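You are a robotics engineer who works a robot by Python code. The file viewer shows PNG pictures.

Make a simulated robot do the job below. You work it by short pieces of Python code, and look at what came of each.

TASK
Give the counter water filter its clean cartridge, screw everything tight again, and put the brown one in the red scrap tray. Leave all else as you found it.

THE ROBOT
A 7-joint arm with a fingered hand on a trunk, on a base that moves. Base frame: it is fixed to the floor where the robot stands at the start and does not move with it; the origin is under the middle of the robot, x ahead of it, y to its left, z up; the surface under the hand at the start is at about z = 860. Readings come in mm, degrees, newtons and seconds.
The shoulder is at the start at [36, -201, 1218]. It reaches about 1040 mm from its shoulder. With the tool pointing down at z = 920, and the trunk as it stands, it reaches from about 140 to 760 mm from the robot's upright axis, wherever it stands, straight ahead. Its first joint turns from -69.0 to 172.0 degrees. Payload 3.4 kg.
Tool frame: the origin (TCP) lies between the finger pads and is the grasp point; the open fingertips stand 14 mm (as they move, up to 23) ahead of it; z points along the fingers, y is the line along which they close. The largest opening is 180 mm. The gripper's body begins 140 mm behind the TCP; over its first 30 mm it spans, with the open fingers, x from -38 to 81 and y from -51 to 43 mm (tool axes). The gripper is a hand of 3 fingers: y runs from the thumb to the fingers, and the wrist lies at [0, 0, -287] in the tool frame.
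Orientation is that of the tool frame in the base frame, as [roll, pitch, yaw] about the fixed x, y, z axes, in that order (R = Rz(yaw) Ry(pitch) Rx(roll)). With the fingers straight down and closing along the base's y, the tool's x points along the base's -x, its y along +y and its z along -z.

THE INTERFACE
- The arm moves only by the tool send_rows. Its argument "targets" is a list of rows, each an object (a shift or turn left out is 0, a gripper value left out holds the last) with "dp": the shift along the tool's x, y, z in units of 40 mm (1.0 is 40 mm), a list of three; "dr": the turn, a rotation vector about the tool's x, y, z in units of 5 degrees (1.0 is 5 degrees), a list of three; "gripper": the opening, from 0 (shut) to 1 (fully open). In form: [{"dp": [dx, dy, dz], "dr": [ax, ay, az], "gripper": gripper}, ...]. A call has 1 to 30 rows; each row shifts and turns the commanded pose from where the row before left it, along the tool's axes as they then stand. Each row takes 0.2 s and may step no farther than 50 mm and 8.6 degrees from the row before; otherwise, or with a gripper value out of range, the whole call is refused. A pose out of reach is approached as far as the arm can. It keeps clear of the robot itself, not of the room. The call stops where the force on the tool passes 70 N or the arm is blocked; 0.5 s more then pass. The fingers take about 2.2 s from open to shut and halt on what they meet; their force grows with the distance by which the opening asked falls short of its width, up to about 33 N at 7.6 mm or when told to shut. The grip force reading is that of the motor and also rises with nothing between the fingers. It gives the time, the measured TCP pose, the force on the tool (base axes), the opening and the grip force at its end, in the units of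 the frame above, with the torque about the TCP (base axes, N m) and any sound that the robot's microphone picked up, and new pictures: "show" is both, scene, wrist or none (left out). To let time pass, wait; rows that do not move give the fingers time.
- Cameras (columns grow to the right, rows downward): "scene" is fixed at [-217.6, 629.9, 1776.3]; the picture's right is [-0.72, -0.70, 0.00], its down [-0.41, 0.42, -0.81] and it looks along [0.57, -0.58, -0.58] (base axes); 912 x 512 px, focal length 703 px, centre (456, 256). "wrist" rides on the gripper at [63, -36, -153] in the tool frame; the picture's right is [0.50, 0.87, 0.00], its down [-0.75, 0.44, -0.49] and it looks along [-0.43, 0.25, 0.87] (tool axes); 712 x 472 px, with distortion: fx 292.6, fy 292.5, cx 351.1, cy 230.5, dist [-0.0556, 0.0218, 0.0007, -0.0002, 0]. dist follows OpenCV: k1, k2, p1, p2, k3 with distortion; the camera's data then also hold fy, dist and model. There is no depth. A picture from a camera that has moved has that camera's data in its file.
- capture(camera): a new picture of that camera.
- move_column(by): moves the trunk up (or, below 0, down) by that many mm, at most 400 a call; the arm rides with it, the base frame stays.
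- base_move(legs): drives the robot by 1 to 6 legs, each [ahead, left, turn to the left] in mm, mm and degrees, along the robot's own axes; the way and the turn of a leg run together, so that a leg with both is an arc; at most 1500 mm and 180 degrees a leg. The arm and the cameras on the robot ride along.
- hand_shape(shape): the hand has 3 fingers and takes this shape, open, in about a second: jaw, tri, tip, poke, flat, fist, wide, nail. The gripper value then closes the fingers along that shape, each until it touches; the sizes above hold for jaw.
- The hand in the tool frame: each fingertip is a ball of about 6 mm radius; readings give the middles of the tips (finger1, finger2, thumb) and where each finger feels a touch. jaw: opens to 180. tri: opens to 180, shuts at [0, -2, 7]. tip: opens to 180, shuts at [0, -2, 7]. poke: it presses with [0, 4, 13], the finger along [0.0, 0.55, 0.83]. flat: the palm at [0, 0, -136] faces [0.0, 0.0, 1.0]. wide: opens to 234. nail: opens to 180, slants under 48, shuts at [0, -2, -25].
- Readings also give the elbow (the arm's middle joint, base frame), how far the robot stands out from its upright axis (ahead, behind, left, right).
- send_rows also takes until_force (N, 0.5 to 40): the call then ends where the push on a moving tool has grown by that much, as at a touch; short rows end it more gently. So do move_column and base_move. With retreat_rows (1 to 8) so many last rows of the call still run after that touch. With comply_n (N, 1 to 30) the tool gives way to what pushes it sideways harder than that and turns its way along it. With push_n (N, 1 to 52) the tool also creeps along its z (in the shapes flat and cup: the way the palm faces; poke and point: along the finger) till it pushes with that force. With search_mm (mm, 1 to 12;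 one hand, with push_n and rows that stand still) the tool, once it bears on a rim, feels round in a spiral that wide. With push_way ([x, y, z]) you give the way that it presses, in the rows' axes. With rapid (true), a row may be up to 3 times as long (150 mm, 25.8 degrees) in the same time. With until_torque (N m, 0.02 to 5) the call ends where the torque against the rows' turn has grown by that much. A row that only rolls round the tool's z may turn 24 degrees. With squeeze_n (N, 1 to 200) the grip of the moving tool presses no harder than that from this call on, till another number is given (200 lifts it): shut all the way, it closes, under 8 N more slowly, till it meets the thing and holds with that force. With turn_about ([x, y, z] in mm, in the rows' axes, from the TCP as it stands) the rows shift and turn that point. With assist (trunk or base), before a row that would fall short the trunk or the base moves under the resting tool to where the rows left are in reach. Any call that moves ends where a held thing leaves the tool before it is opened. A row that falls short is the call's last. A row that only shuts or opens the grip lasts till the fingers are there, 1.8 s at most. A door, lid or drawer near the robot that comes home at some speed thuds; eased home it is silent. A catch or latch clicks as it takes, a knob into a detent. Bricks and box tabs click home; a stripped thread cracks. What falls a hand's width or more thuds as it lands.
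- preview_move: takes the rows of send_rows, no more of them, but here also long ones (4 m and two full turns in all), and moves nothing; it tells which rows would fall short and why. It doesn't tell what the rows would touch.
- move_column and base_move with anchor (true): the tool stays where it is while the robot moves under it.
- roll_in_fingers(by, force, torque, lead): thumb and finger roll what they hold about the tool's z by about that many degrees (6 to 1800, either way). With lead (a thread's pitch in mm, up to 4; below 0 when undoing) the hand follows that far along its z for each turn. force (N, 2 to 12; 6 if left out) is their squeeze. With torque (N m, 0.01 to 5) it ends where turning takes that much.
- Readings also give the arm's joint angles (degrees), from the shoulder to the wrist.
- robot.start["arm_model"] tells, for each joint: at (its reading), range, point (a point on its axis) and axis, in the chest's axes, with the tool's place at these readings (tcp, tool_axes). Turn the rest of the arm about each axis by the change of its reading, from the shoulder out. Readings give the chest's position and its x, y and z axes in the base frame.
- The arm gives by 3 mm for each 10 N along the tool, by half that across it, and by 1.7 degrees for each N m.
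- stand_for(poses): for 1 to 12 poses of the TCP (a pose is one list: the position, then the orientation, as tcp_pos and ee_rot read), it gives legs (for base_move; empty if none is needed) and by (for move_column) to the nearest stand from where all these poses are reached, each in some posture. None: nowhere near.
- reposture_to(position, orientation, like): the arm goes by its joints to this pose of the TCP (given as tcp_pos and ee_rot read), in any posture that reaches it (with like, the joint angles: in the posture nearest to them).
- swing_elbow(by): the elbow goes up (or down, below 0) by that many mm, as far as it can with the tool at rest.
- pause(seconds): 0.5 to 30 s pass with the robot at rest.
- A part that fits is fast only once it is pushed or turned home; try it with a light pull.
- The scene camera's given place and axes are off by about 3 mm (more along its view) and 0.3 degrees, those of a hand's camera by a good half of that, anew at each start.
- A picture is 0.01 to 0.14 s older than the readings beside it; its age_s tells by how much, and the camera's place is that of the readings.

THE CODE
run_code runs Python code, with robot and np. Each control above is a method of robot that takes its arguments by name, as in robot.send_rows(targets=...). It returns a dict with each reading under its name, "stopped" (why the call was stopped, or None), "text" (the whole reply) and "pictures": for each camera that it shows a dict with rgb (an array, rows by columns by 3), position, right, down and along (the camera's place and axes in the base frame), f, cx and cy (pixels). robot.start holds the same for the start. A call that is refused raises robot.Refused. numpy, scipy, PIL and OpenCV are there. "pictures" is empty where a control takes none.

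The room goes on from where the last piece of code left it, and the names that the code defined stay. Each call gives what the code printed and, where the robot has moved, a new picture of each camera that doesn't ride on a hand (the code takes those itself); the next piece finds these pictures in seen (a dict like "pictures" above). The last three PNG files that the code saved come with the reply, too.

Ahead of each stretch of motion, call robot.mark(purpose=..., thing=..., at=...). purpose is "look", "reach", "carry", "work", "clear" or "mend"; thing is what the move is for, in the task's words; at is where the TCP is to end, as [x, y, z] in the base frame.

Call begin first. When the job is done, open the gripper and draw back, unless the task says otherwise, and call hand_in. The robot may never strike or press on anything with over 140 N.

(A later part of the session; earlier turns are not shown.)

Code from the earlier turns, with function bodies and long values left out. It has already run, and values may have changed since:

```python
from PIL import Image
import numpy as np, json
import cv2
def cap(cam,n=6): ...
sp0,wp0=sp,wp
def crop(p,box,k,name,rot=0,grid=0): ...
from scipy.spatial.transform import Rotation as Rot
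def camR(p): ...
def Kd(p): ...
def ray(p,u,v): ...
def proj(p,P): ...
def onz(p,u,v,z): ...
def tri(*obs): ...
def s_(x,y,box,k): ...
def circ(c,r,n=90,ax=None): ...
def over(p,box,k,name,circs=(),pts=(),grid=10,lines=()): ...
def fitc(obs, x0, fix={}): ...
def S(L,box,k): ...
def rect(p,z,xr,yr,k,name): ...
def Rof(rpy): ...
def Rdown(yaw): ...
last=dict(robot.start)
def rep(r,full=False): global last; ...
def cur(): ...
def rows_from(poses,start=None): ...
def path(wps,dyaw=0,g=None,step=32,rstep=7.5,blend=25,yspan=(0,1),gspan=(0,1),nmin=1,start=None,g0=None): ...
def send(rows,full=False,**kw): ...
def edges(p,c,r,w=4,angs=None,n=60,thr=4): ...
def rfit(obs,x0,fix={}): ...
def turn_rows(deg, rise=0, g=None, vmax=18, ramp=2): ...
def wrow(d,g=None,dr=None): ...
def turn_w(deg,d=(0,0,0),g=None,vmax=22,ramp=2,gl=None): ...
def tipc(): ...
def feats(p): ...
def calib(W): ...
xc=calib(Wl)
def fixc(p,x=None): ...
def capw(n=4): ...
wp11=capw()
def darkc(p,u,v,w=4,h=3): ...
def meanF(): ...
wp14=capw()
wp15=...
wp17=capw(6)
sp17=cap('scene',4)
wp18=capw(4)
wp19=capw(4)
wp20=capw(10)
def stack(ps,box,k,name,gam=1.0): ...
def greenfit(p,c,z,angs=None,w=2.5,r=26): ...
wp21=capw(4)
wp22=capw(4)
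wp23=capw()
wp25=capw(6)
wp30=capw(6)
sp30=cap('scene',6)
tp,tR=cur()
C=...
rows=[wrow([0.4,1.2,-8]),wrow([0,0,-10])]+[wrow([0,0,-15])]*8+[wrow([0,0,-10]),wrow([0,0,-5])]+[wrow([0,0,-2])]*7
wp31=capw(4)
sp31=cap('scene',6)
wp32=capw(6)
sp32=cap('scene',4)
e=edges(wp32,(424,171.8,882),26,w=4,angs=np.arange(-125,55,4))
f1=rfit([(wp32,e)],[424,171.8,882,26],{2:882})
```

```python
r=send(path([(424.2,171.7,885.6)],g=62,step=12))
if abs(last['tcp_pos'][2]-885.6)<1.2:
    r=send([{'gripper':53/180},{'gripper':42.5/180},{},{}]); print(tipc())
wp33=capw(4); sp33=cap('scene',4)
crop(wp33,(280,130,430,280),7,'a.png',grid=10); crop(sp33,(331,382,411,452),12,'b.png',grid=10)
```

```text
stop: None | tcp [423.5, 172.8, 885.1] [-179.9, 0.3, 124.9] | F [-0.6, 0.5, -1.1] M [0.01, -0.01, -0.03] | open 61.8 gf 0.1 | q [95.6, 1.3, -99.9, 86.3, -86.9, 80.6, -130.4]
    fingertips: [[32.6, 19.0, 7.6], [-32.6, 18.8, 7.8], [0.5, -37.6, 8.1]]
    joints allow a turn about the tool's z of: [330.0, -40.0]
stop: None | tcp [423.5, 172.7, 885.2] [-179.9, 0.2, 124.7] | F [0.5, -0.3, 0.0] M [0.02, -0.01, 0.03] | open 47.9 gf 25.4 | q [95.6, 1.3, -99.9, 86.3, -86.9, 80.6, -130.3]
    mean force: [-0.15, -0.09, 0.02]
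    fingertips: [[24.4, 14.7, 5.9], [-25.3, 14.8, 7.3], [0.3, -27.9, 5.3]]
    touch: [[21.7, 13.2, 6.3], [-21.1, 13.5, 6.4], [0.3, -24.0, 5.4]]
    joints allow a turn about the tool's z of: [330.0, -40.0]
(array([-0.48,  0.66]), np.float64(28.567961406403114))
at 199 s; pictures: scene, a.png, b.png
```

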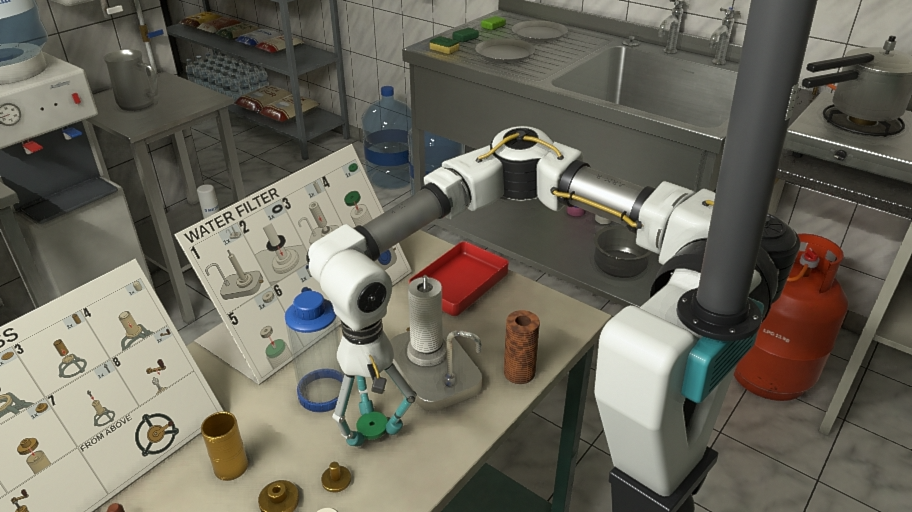

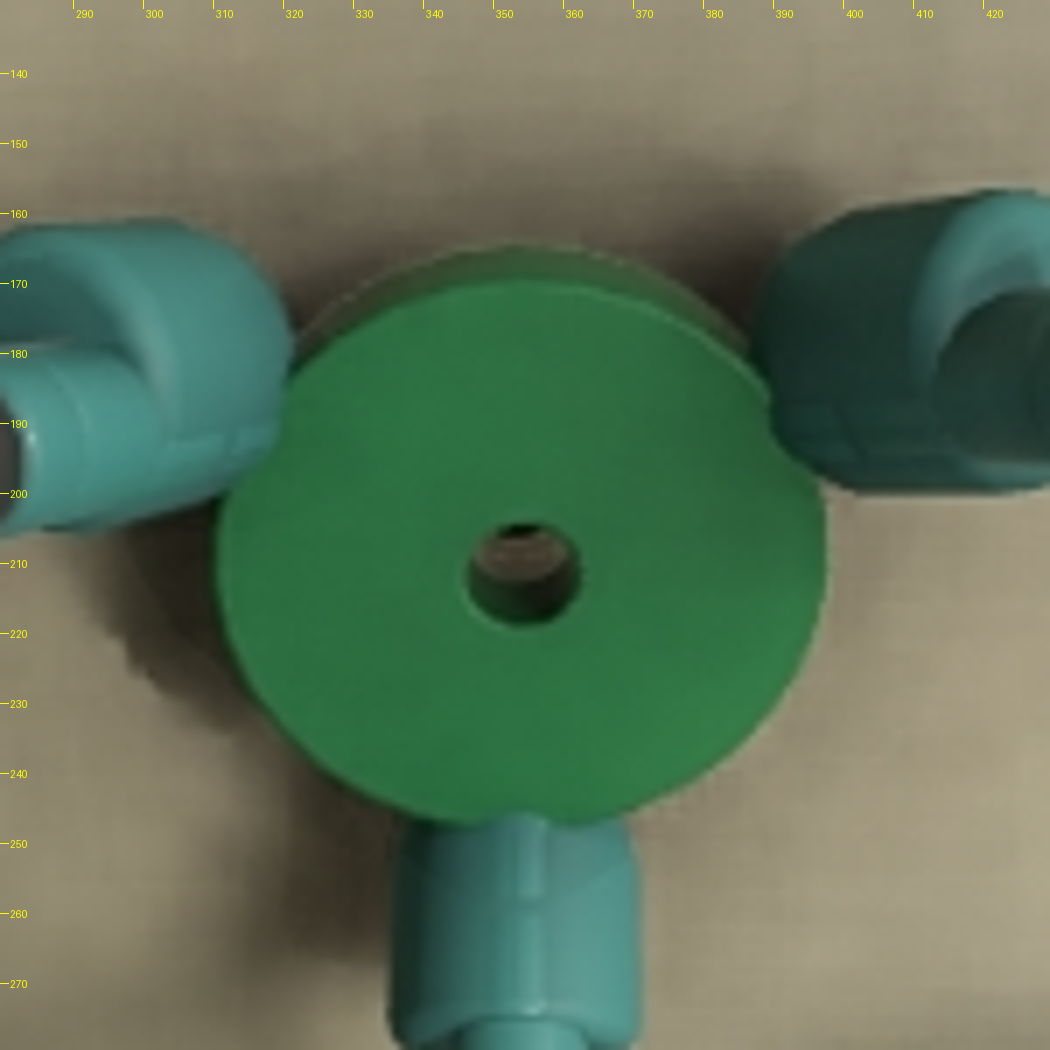

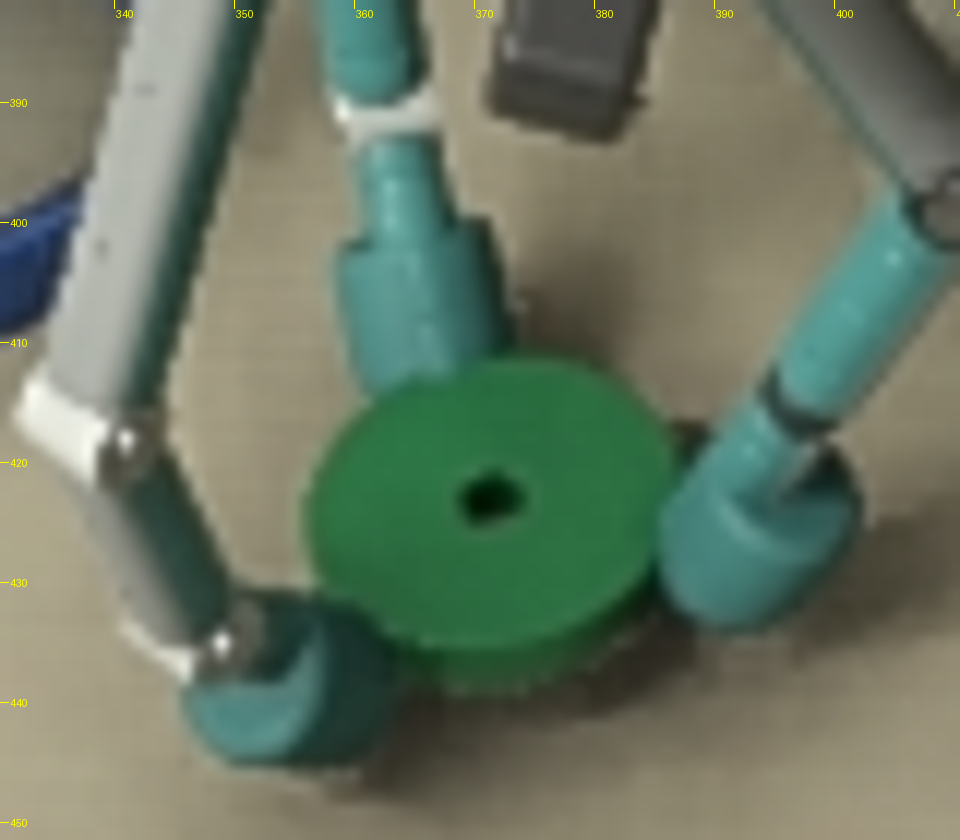

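```python
robot.mark(purpose='carry',thing='green disc',at=[477.6,-6.8,1053])
r=send(path([(423.5,172.5,985),(440,125,1082),(473,10,1106),(477.6,-6.7,1098),(477.6,-6.7,1078)],step=36,blend=35))
wp34=capw(6); sp34=cap('scene',8)
crop(wp34,(280,100,430,280),6,'a.png',grid=10); crop(sp34,(385,240,465,320),12,'b.png',grid=10)
# pose of this picture relative to an earlier one, from fixed things
def relshift(pa,pb,z0=885):
    """shift to add to pb's camera so that the filter's base matches pa"""
    def R_(p):
        xs=np.arange(345,470,0.5); ys=np.arange(-70,85,0.5); X,Y=np.meshgrid(xs,ys,indexing='ij')
        uv=proj(p,np.stack([X,Y,0*X+z0],-1).reshape(-1,3)).reshape(len(xs),len(ys),2).astype(np.float32)
        return cv2.remap(p['rgb'],uv[...,0],uv[...,1],cv2.INTER_CUBIC)
    return R_(pa),R_(pb)
A,B=relshift(wp20,wp34); Image.fromarray(np.concatenate([A,B],1)).resize((1240,500)).save('c.png')
```

```text
stop: None | tcp [479.1, -10.6, 1074.9] [-180.0, 0.1, 124.7] | F [0.4, 0.4, -1.1] M [-0.02, -0.02, 0.05] | open 48.2 gf 24.6 | q [108.6, 26.8, -89.0, 94.6, -75.7, 96.9, -146.1]
    fingertips: [[25.0, 15.2, 6.2], [-24.2, 14.8, 7.6], [0.3, -27.9, 5.3]]
    touch: [[22.5, 13.2, 6.4], [-21.4, 13.7, 5.6], [0.0, -23.5, 6.1]]
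    joints allow a turn about the tool's z of: [340.0, -20.0]
at 202 s; pictures: scene, a.png, b.png, c.png
```

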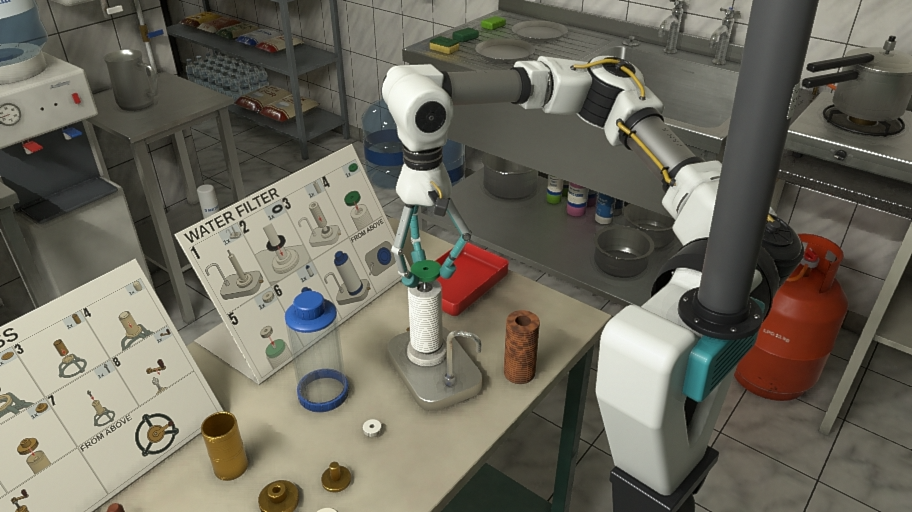

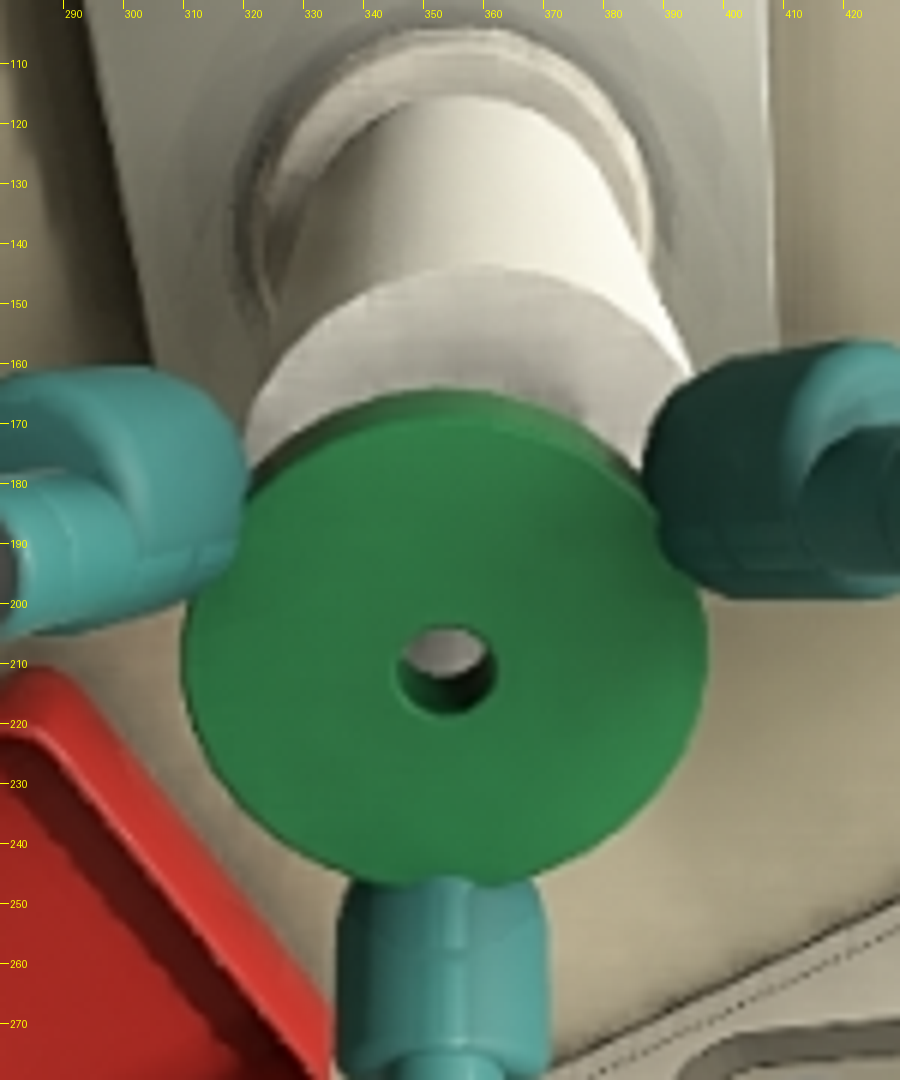

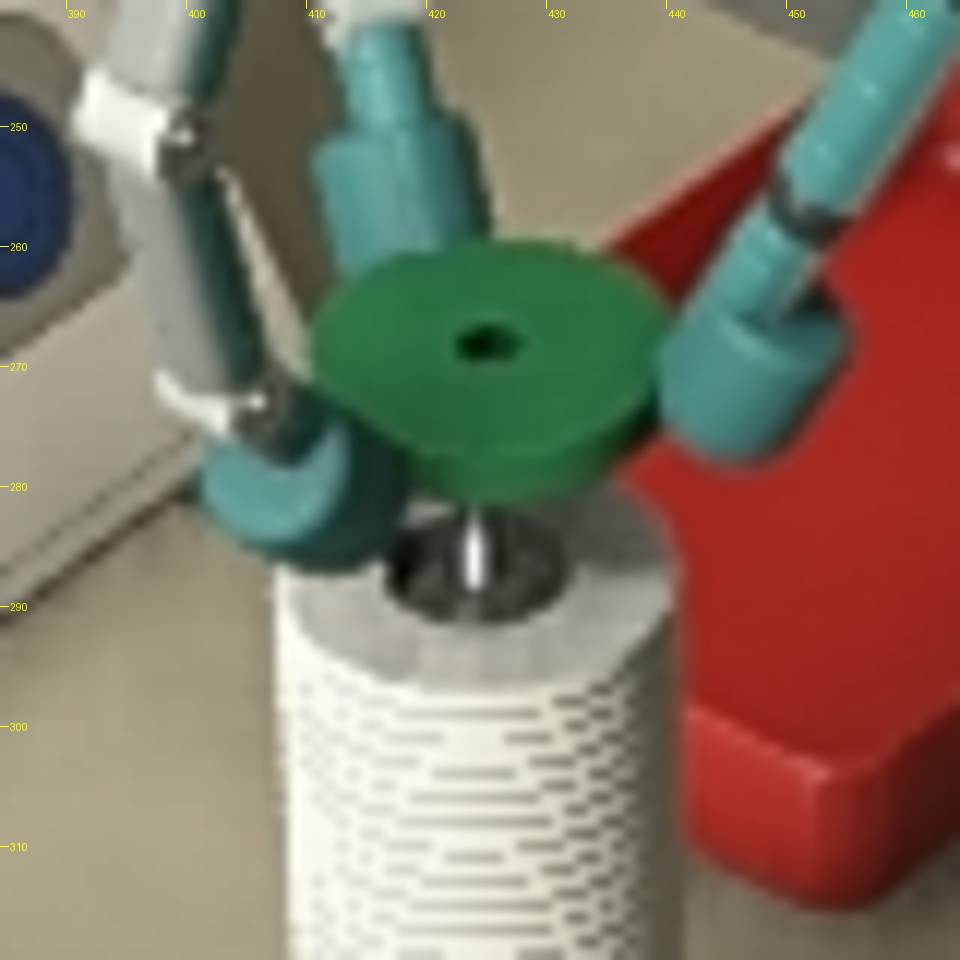

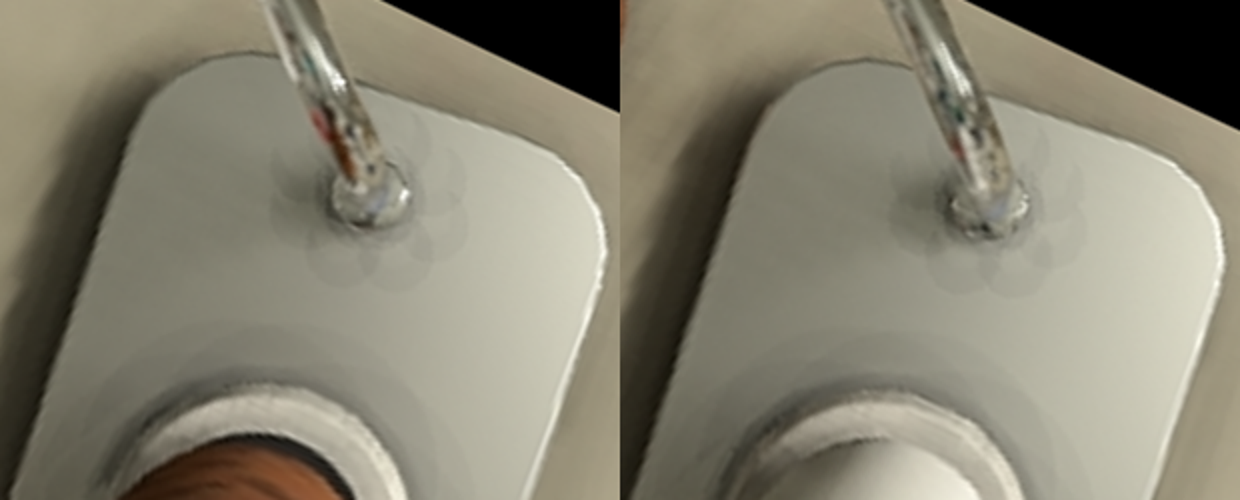

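```python
tz=last['tcp_pos'][2]
e=edges(wp34,(479,-5,1038),28.2,w=4,angs=np.arange(105,205,3),thr=2); fc=rfit([(wp34,e)],[479,-5,1038,28.2],{2:1038,3:28.2}); print('cart now',fc)
e=edges(wp34,(479.5,-10,tz-3),25.5,w=3,angs=np.r_[np.arange(-110,-45,3),np.arange(-5,65,3)]); fd=rfit([(wp34,e)],[479,-10,tz-3,25.5],{2:tz-3}); print('disc now',fd)
print('hole now',onz(wp34,*s_(447,670,(280,100),6),tz-3))
e=edges(wp31,(480,-4,1038),13.6,w=3,angs=np.r_[np.arange(30,290,4)]); fb=rfit([(wp31,e)],[479,-5,1038,13.6],{2:1038}); print('bore wp31',fb)
print('stud wp31',onz(wp31,*s_(402,771,(270,100),5),1060.3), onz(wp31,*s_(402,771,(270,100),5),1059))
over(wp34,(280,100,430,280),6,'a.png',[((*fc[0][:2],1038),28.2),((*fd[0][:2],tz-3),fd[0][3])],grid=10)
```

```text
cart now (array([ 479.89,   -4.19, 1038.  ,   28.2 ]), np.float64(0.07), [26])
disc now (array([ 481.67,   -9.45, 1071.9 ,   26.31]), np.float64(0.06), [29])
hole now [ 481.84   -9.05 1071.9 ]
bore wp31 (array([ 480.01,   -4.09, 1038.  ,   13.84]), np.float64(0.06), [65])
stud wp31 [ 479.48   -5.26 1060.3 ] [ 480.27   -5.64 1059.  ]
at 202 s; pictures: a.png
```

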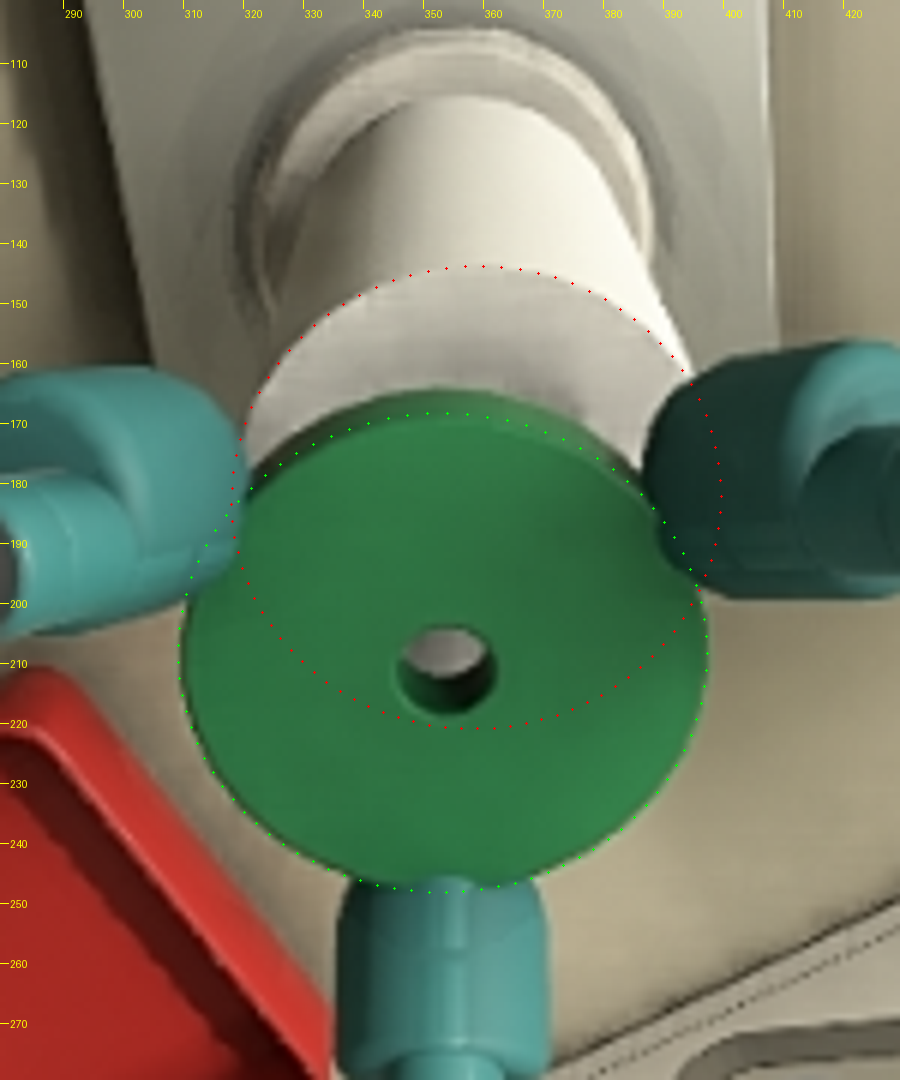

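```python
Rt0=Rof(robot.start['ee_rot']).as_matrix(); 
cam_off=Rt0.T@(wp0['position']-np.array(robot.start['tcp_pos'])); cam_R=Rt0.T@camR(wp0).T
print(cam_off,cam_R)
cam_off=np.array([62.8,-36.2,-152.6]) if False else cam_off
def unfix(q):
    dR=Rot.from_rotvec(xc[3:6],degrees=True).as_matrix(); R0=camR(q).T@dR.T
    return q['position']-R0@xc[:3],R0
def tcp_of(q,off=np.array([63,-36,-153.])):
    P,R0=unfix(q); Rt=R0@cam_R.T; return P-Rt@off,Rot.from_matrix(Rt).as_euler('xyz',degrees=True)
for nm,q,t in [('11',wp11,(477.6,-4.8,1061.4)),('14',wp14,(478.2,-5.3,1087.5)),('15',wp15,(425.6,171.7,875)),('17',wp17,(477.9,-6.6,1082.5)),('18',wp18,(478.3,-6.7,1052.3)),('19',wp19,(478.6,-6.2,1051.9)),('20',wp20,(478.1,-5.6,1077.8)),('21',wp21,(478.5,-6,1053.3)),('22',wp22,(477.5,-6.5,1063.1)),('23',wp23,(423.7,171.8,885.5)),('25',wp25,(477.2,-7.2,1071.6)),('30',wp30,(478.1,-7.1,1176.9)),('31',wp31,(479.6,-4.1,1017.5)),('33',wp33,(423.5,172.7,885.2)),('34',wp34,(479.1,-10.6,1074.9))]:
    a,b=tcp_of(q); print(nm,a,a-np.array(t),b)
```

```text
[  62.56  -35.84 -150.85] [[ 0.5  -0.75 -0.43]
 [ 0.87  0.44  0.25]
 [ 0.   -0.49  0.87]]
11 [ 475.29   -5.83 1061.89] [-2.31 -1.03  0.49] [179.8    0.06  70.04]
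14 [ 478.59   -7.32 1087.71] [ 0.39 -2.02  0.21] [179.83   0.1  124.72]
15 [425.9  170.65 874.46] [ 0.3  -1.05 -0.54] [179.81   0.22 124.72]
17 [ 475.95   -8.13 1082.21] [-1.95 -1.53 -0.29] [179.77   0.05 124.9 ]
18 [ 477.55   -7.43 1052.43] [-0.75 -0.73  0.13] [179.82   0.2  124.71]
19 [ 477.91   -6.9  1052.06] [-0.69 -0.7   0.16] [179.71   0.15 124.7 ]
20 [ 477.52   -6.38 1078.29] [-0.58 -0.78  0.49] [179.86   0.1  124.73]
21 [ 476.92   -6.21 1051.88] [-1.58 -0.21 -1.42] [179.8    0.15 124.71]
22 [ 477.85   -6.31 1062.97] [ 0.35  0.19 -0.13] [179.9    0.09 124.81]
23 [423.7  170.76 884.46] [-0.   -1.04 -1.04] [-179.81   -0.02  124.7 ]
25 [ 477.58   -8.26 1072.04] [ 0.38 -1.06  0.44] [-179.88    0.02  124.85]
30 [ 479.01   -6.38 1178.01] [0.91 0.72 1.11] [179.87   0.1  124.73]
31 [ 479.64   -5.31 1017.74] [ 0.04 -1.21  0.24] [179.83   0.02 124.68]
33 [424.94 170.32 884.44] [ 1.44 -2.38 -0.76] [-179.99    0.13  124.73]
34 [ 479.71  -10.58 1076.77] [0.61 0.02 1.87] [-179.95    0.18  124.69]
at 202 s; pictures: none, as the robot has not moved
```

```python
rows=[wrow([-1.7,3.7,-0.5]),wrow([0,0,-1.5])]+[wrow([0,0,-2])]*4+[wrow([0,0,-3])]*3+[wrow([0,0,-1.5])]*6
r=send(rows,until_force=3); print(tipc())
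wp35=capw(4); sp35=cap('scene',6); print(tcp_of(wp35))
crop(wp35,(280,100,430,280),6,'a.png',grid=10); crop(sp35,(385,240,465,320),12,'b.png',grid=10)
```

```text
stop: stopped in row 7: the force on the tool changed by as much as was asked; the commanded pose now lies on the row's line, as far along as the tool got | tcp [476.7, -5.4, 1070.5] [-180.0, 0.1, 124.7] | F [1.4, -1.4, -0.6] M [-0.01, -0.01, -0.02] | open 47.9 gf 25.3 | q [108.1, 26.3, -89.1, 95.0, -76.1, 96.5, -145.2]
    fingertips: [[24.0, 14.3, 5.7], [-24.6, 14.9, 5.5], [0.3, -27.9, 5.3]]
    touch: [[21.7, 14.5, 6.1], [-21.8, 14.1, 6.4], [0.3, -23.6, 5.8]]
    joints allow a turn about the tool's z of: [340.0, -20.0]
    stopped in row 7: the force on the tool changed by as much as was asked; the commanded pose now lies on the row's line, as far along as the tool got
(array([-0.48,  0.29]), np.float64(28.20196689254976))
(array([ 476.69,   -6.48, 1070.02]), array([179.89,   0.14, 124.67]))
at 204 s; pictures: scene, a.png, b.png
```

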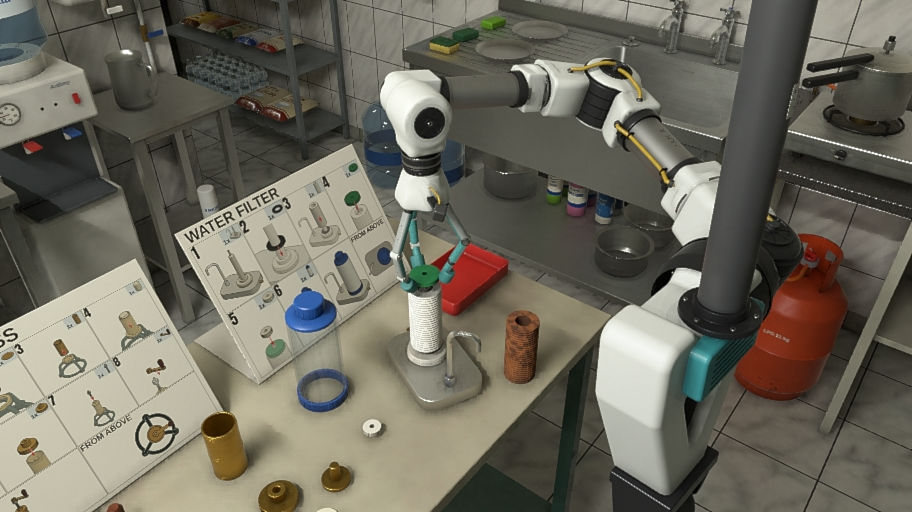

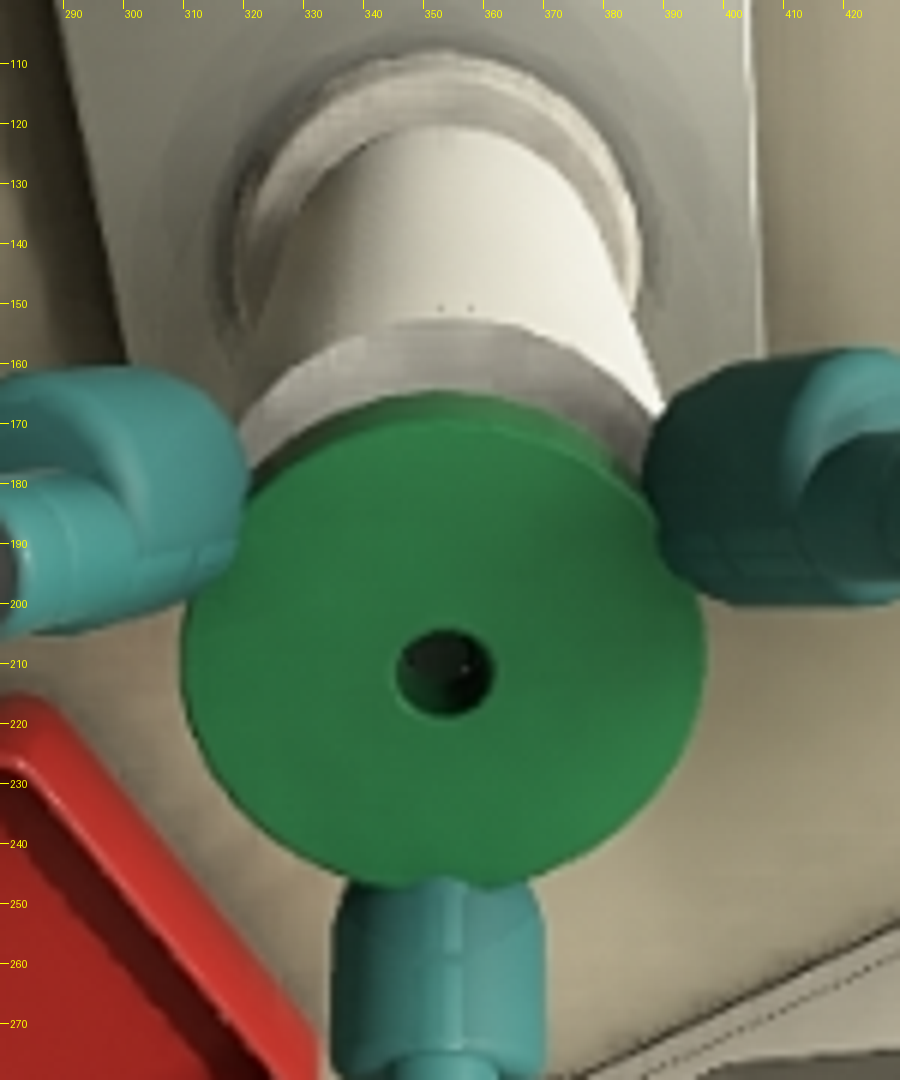

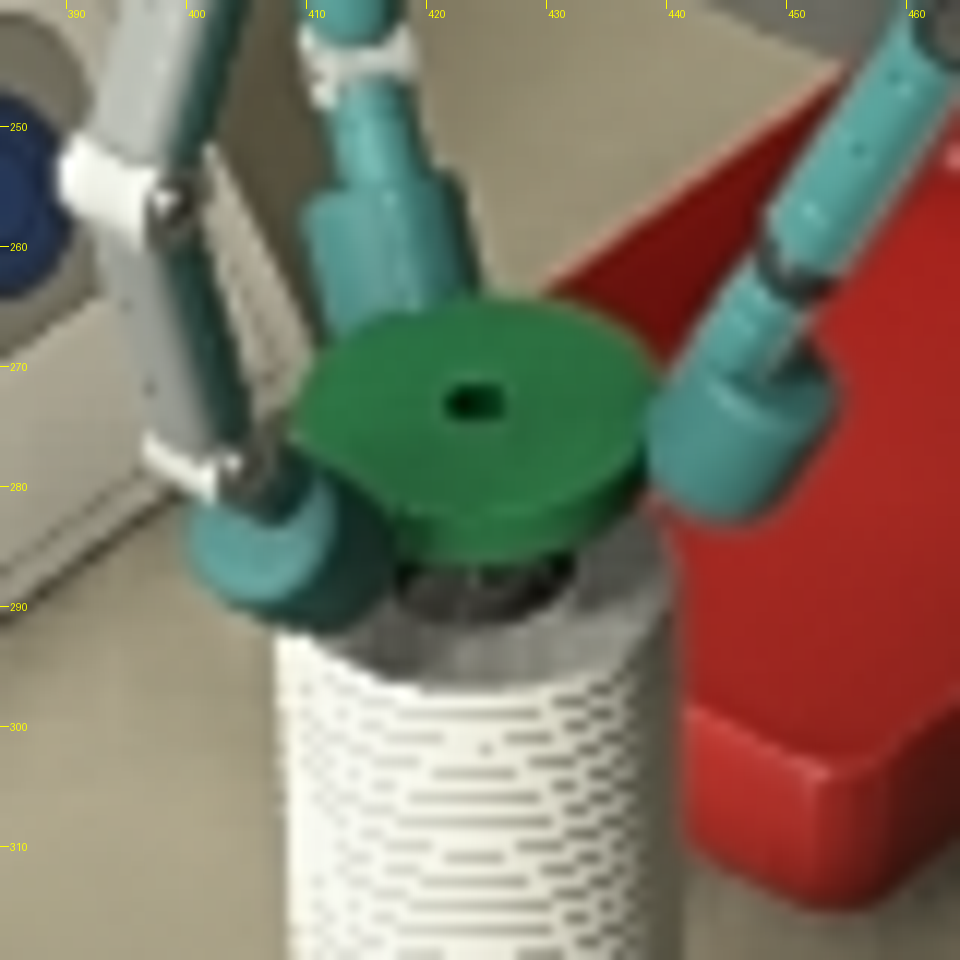

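```python
rows=[wrow([0.9,-0.9,-0.3]),wrow([0,0,-1.5]),wrow([0,0,-2])]+[wrow([0,0,-3])]*4+[wrow([0,0,-1.5])]*5
r=send(rows,until_force=4); print(tipc())
wp35=capw(4); sp35=cap('scene',6); print(tcp_of(wp35))
crop(wp35,(280,100,430,280),6,'a.png',grid=10); crop(sp35,(385,240,465,320),12,'b.png',grid=10)
```

```text
stop: stopped in row 12: the force on the tool changed by as much as was asked; the commanded pose now lies on the row's line, as far along as the tool got | tcp [477.7, -4.8, 1053.3] [179.9, -0.1, 124.8] | F [0.2, 0.3, 1.2] M [0.03, -0.03, -0.01] | open 47.7 gf 23.8 | q [106.4, 26.7, -89.6, 95.6, -77.5, 95.1, -145.3]
    fingertips: [[25.2, 14.0, 5.8], [-24.6, 15.4, 6.0], [0.4, -28.2, 6.3]]
    touch: [[22.5, 12.6, 7.8], [-20.5, 12.7, 6.5], [0.5, -25.1, 6.0]]
    joints allow a turn about the tool's z of: [340.0, -20.0]
    stopped in row 12: the force on the tool changed by as much as was asked; the commanded pose now lies on the row's line, as far along as the tool got
(array([-0.1 ,  0.48]), np.float64(28.68523973954995))
(array([ 478.15,   -6.1 , 1051.3 ]), array([179.89,  -0.16, 124.7 ]))
at 207 s; pictures: scene, a.png, b.png
```

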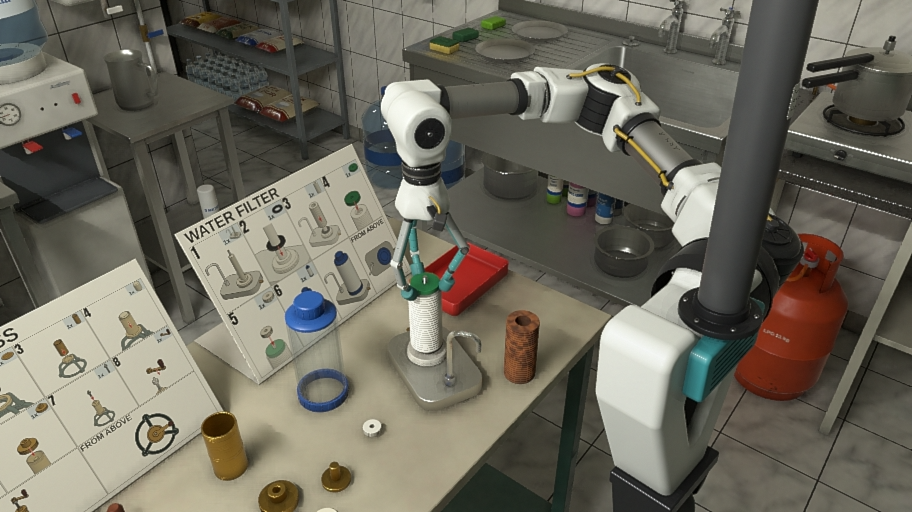

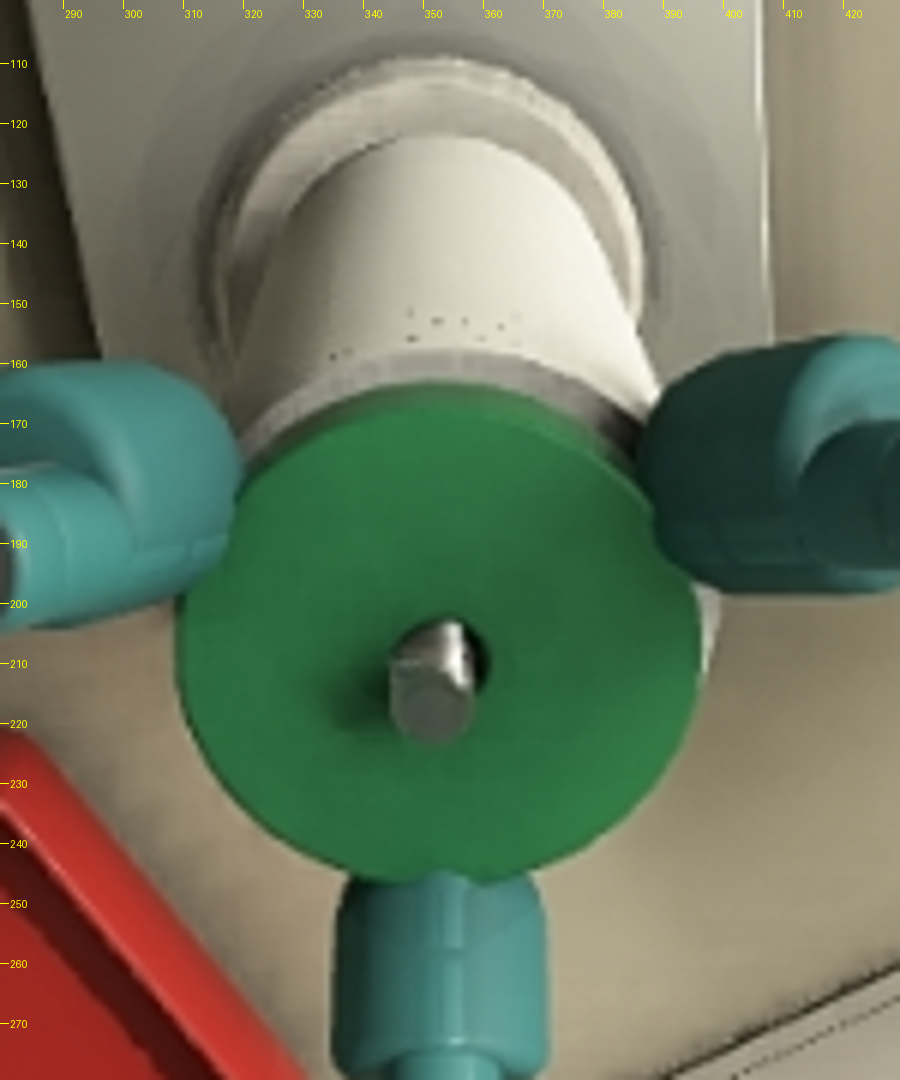

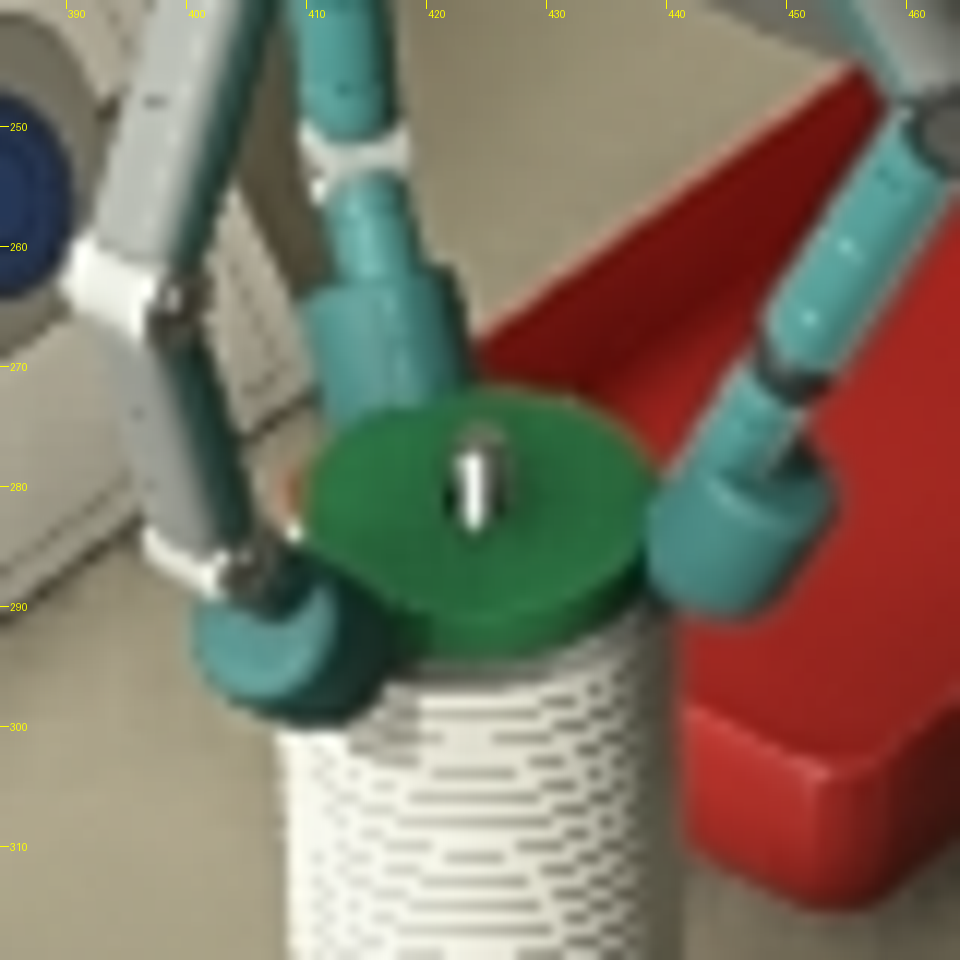

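```python
robot.mark(purpose='clear',thing='green disc',at=[478,-5.5,1085])
r=send([{'gripper':55/180},wrow([0,0,2],g=66),wrow([0,0,10],g=68),wrow([0,0,18],g=68)])
wp36=capw(6); sp36=cap('scene',6)
robot.mark(purpose='reach',thing='cartridge nut',at=[426,171.5,876])
r=send(path([(472,18,1103),(440,125,1070),(425.8,171.5,970),(425.8,171.5,897)],g=50,step=36,blend=30))
wp37=capw(6); sp37=cap('scene',4)
e=edges(wp37,(426,171.5,874),4.2,w=3); f1=rfit([(wp37,e)],[426,171.5,874,4.2],{2:874}); print('nut hole',f1,tcp_of(wp37))
over(wp37,(300,140,410,250),8,'a.png',[((*f1[0][:2],874),f1[0][3]),((*f1[0][:2],874),15)],grid=10)
stack([sp17,sp36],(400,260,450,310),12,'b.png'); crop(wp36,(290,120,420,250),7,'c.png',grid=10)
```

```text
stop: None | tcp [478.1, -6.4, 1081.4] [179.9, 0.0, 124.8] | F [0.0, -0.3, -0.1] M [0.03, -0.01, -0.02] | open 67.5 gf 0.1 | q [108.4, 26.4, -88.1, 94.3, -75.6, 97.6, -145.7]
    fingertips: [[35.4, 20.3, 7.5], [-36.0, 20.2, 7.2], [0.6, -40.0, 7.0]]
    joints allow a turn about the tool's z of: [340.0, -20.0]
stop: None | tcp [424.8, 172.8, 899.5] [180.0, -0.1, 124.8] | F [0.0, 1.1, -0.4] M [0.02, 0.0, 0.0] | open 48.0 gf 0.1 | q [96.2, 1.4, -98.5, 86.3, -86.3, 81.8, -130.5]
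    fingertips: [[26.3, 15.3, 9.0], [-26.8, 14.8, 7.8], [0.2, -31.9, 8.4]]
    joints allow a turn about the tool's z of: [330.0, -40.0]
nut hole (array([427.87, 171.9 , 874.  ,   4.27]), np.float64(0.07), [55]) (array([425.62, 172.85, 898.53]), array([179.96,   0.01, 124.8 ]))
at 212 s; pictures: scene, a.png, b.png, c.png
```

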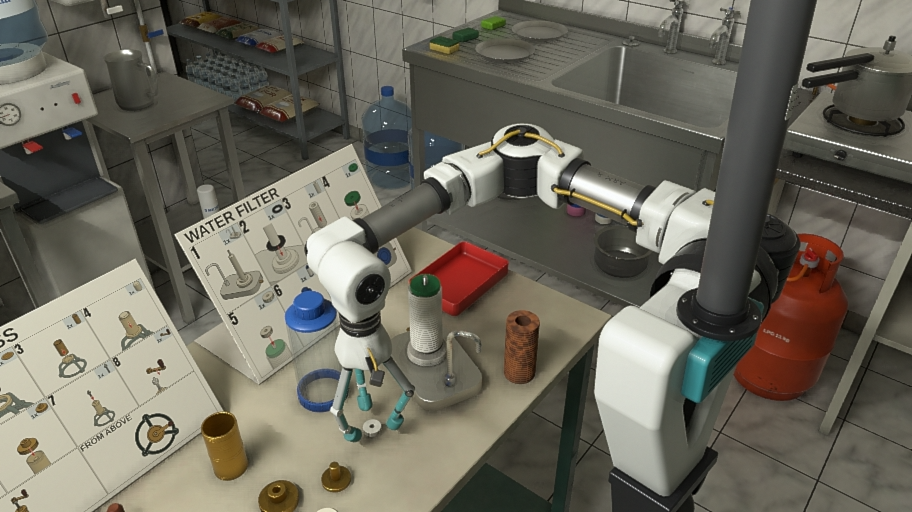

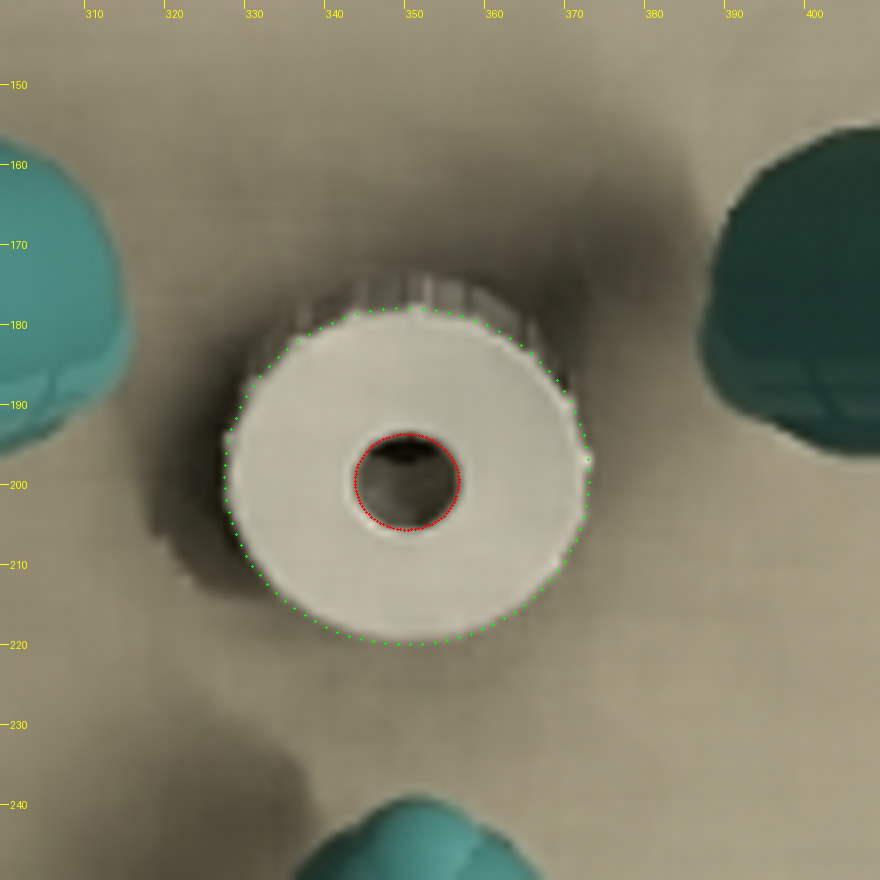

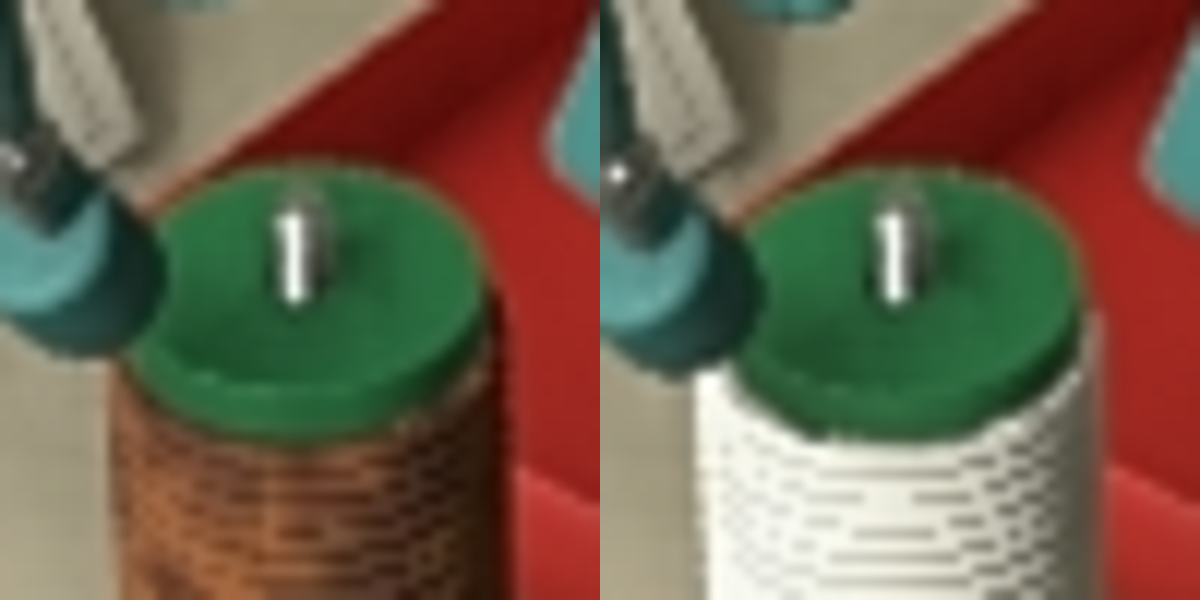

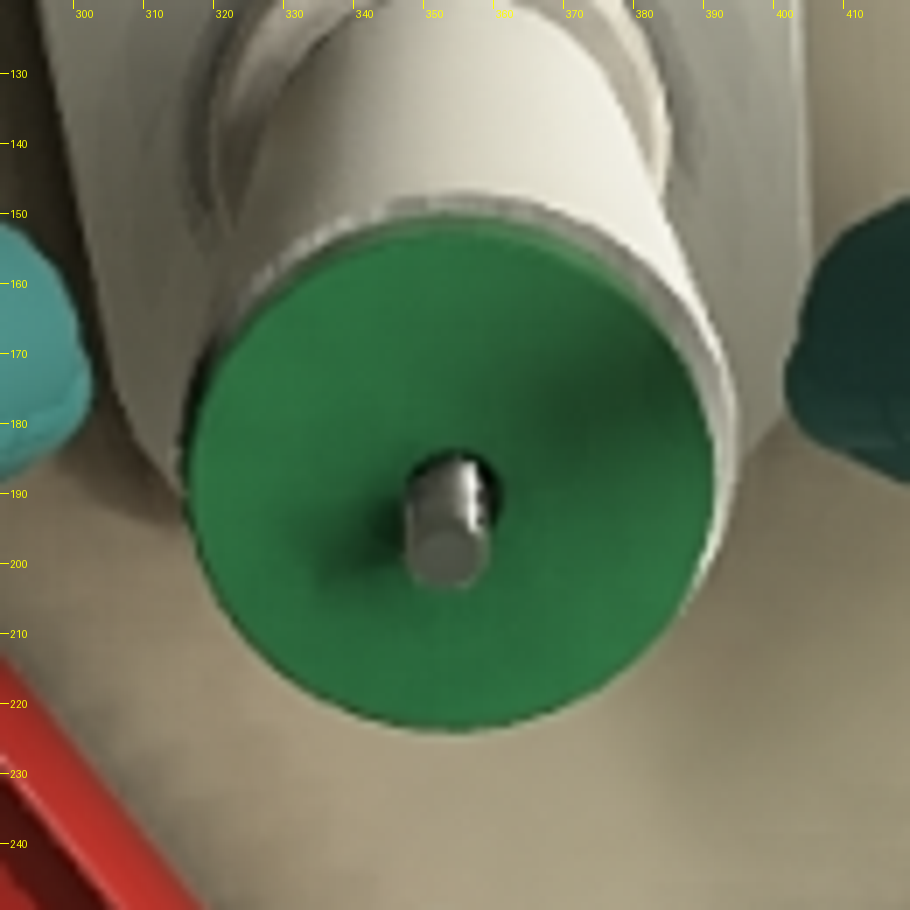

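```python
t15=tcp_of(wp15)[0]; bias=onz(wp15,*s_(497,561,(270,120),6),t15[2]-0.5)-t15; print('in-hand bias',bias)
t37=tcp_of(wp37)[0]; d=np.r_[f1[0][:2]-bias[:2]-t37[:2], 876.2-899.0]; print(d)
r=send([wrow(d*0.25,g=46),wrow(d*0.35),wrow(d*0.25),wrow(d*0.15,g=42)])
r=send([{'gripper':33/180},{'gripper':23.5/180},{},{}]); print(tipc())
wp38=capw(4); sp38=cap('scene',4); print(tcp_of(wp38))
crop(wp38,(300,150,410,260),8,'a.png',grid=10); crop(sp38,(331,382,411,452),12,'b.png',grid=10)
```

```text
in-hand bias [ 0.88  1.02 -0.5 ]
[  1.37  -1.96 -22.8 ]
stop: None | tcp [428.3, 171.5, 876.5] [180.0, -0.2, 124.8] | F [-0.4, 0.8, -1.2] M [-0.02, -0.04, 0.0] | open 41.2 gf 0.0 | q [94.4, 1.5, -99.9, 85.8, -87.9, 80.3, -130.8]
    fingertips: [[23.0, 14.5, 6.9], [-23.6, 13.5, 4.8], [0.4, -27.0, 7.3]]
    joints allow a turn about the tool's z of: [300.0, -40.0]
stop: None | tcp [428.3, 171.5, 876.4] [180.0, -0.2, 124.8] | F [-1.1, 0.4, -1.1] M [0.01, -0.02, 0.02] | open 32.4 gf 33.0 | q [94.4, 1.5, -99.9, 85.8, -88.0, 80.2, -130.8]
    mean force: [-0.01, 0.03, 0.13]
    fingertips: [[14.3, 8.1, 4.7], [-17.1, 10.0, 5.1], [-0.6, -15.3, 4.2]]
    touch: [[11.6, 6.9, 5.5], [-12.7, 8.6, 4.9], [-1.3, -12.9, 4.3]]
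    joints allow a turn about the tool's z of: [300.0, -40.0]
(array([-1.83,  1.93]), np.float64(17.271549744891367))
(array([427.5 , 170.06, 875.95]), array([179.87,  -0.03, 124.69]))
at 215 s; pictures: scene, a.png, b.png
```

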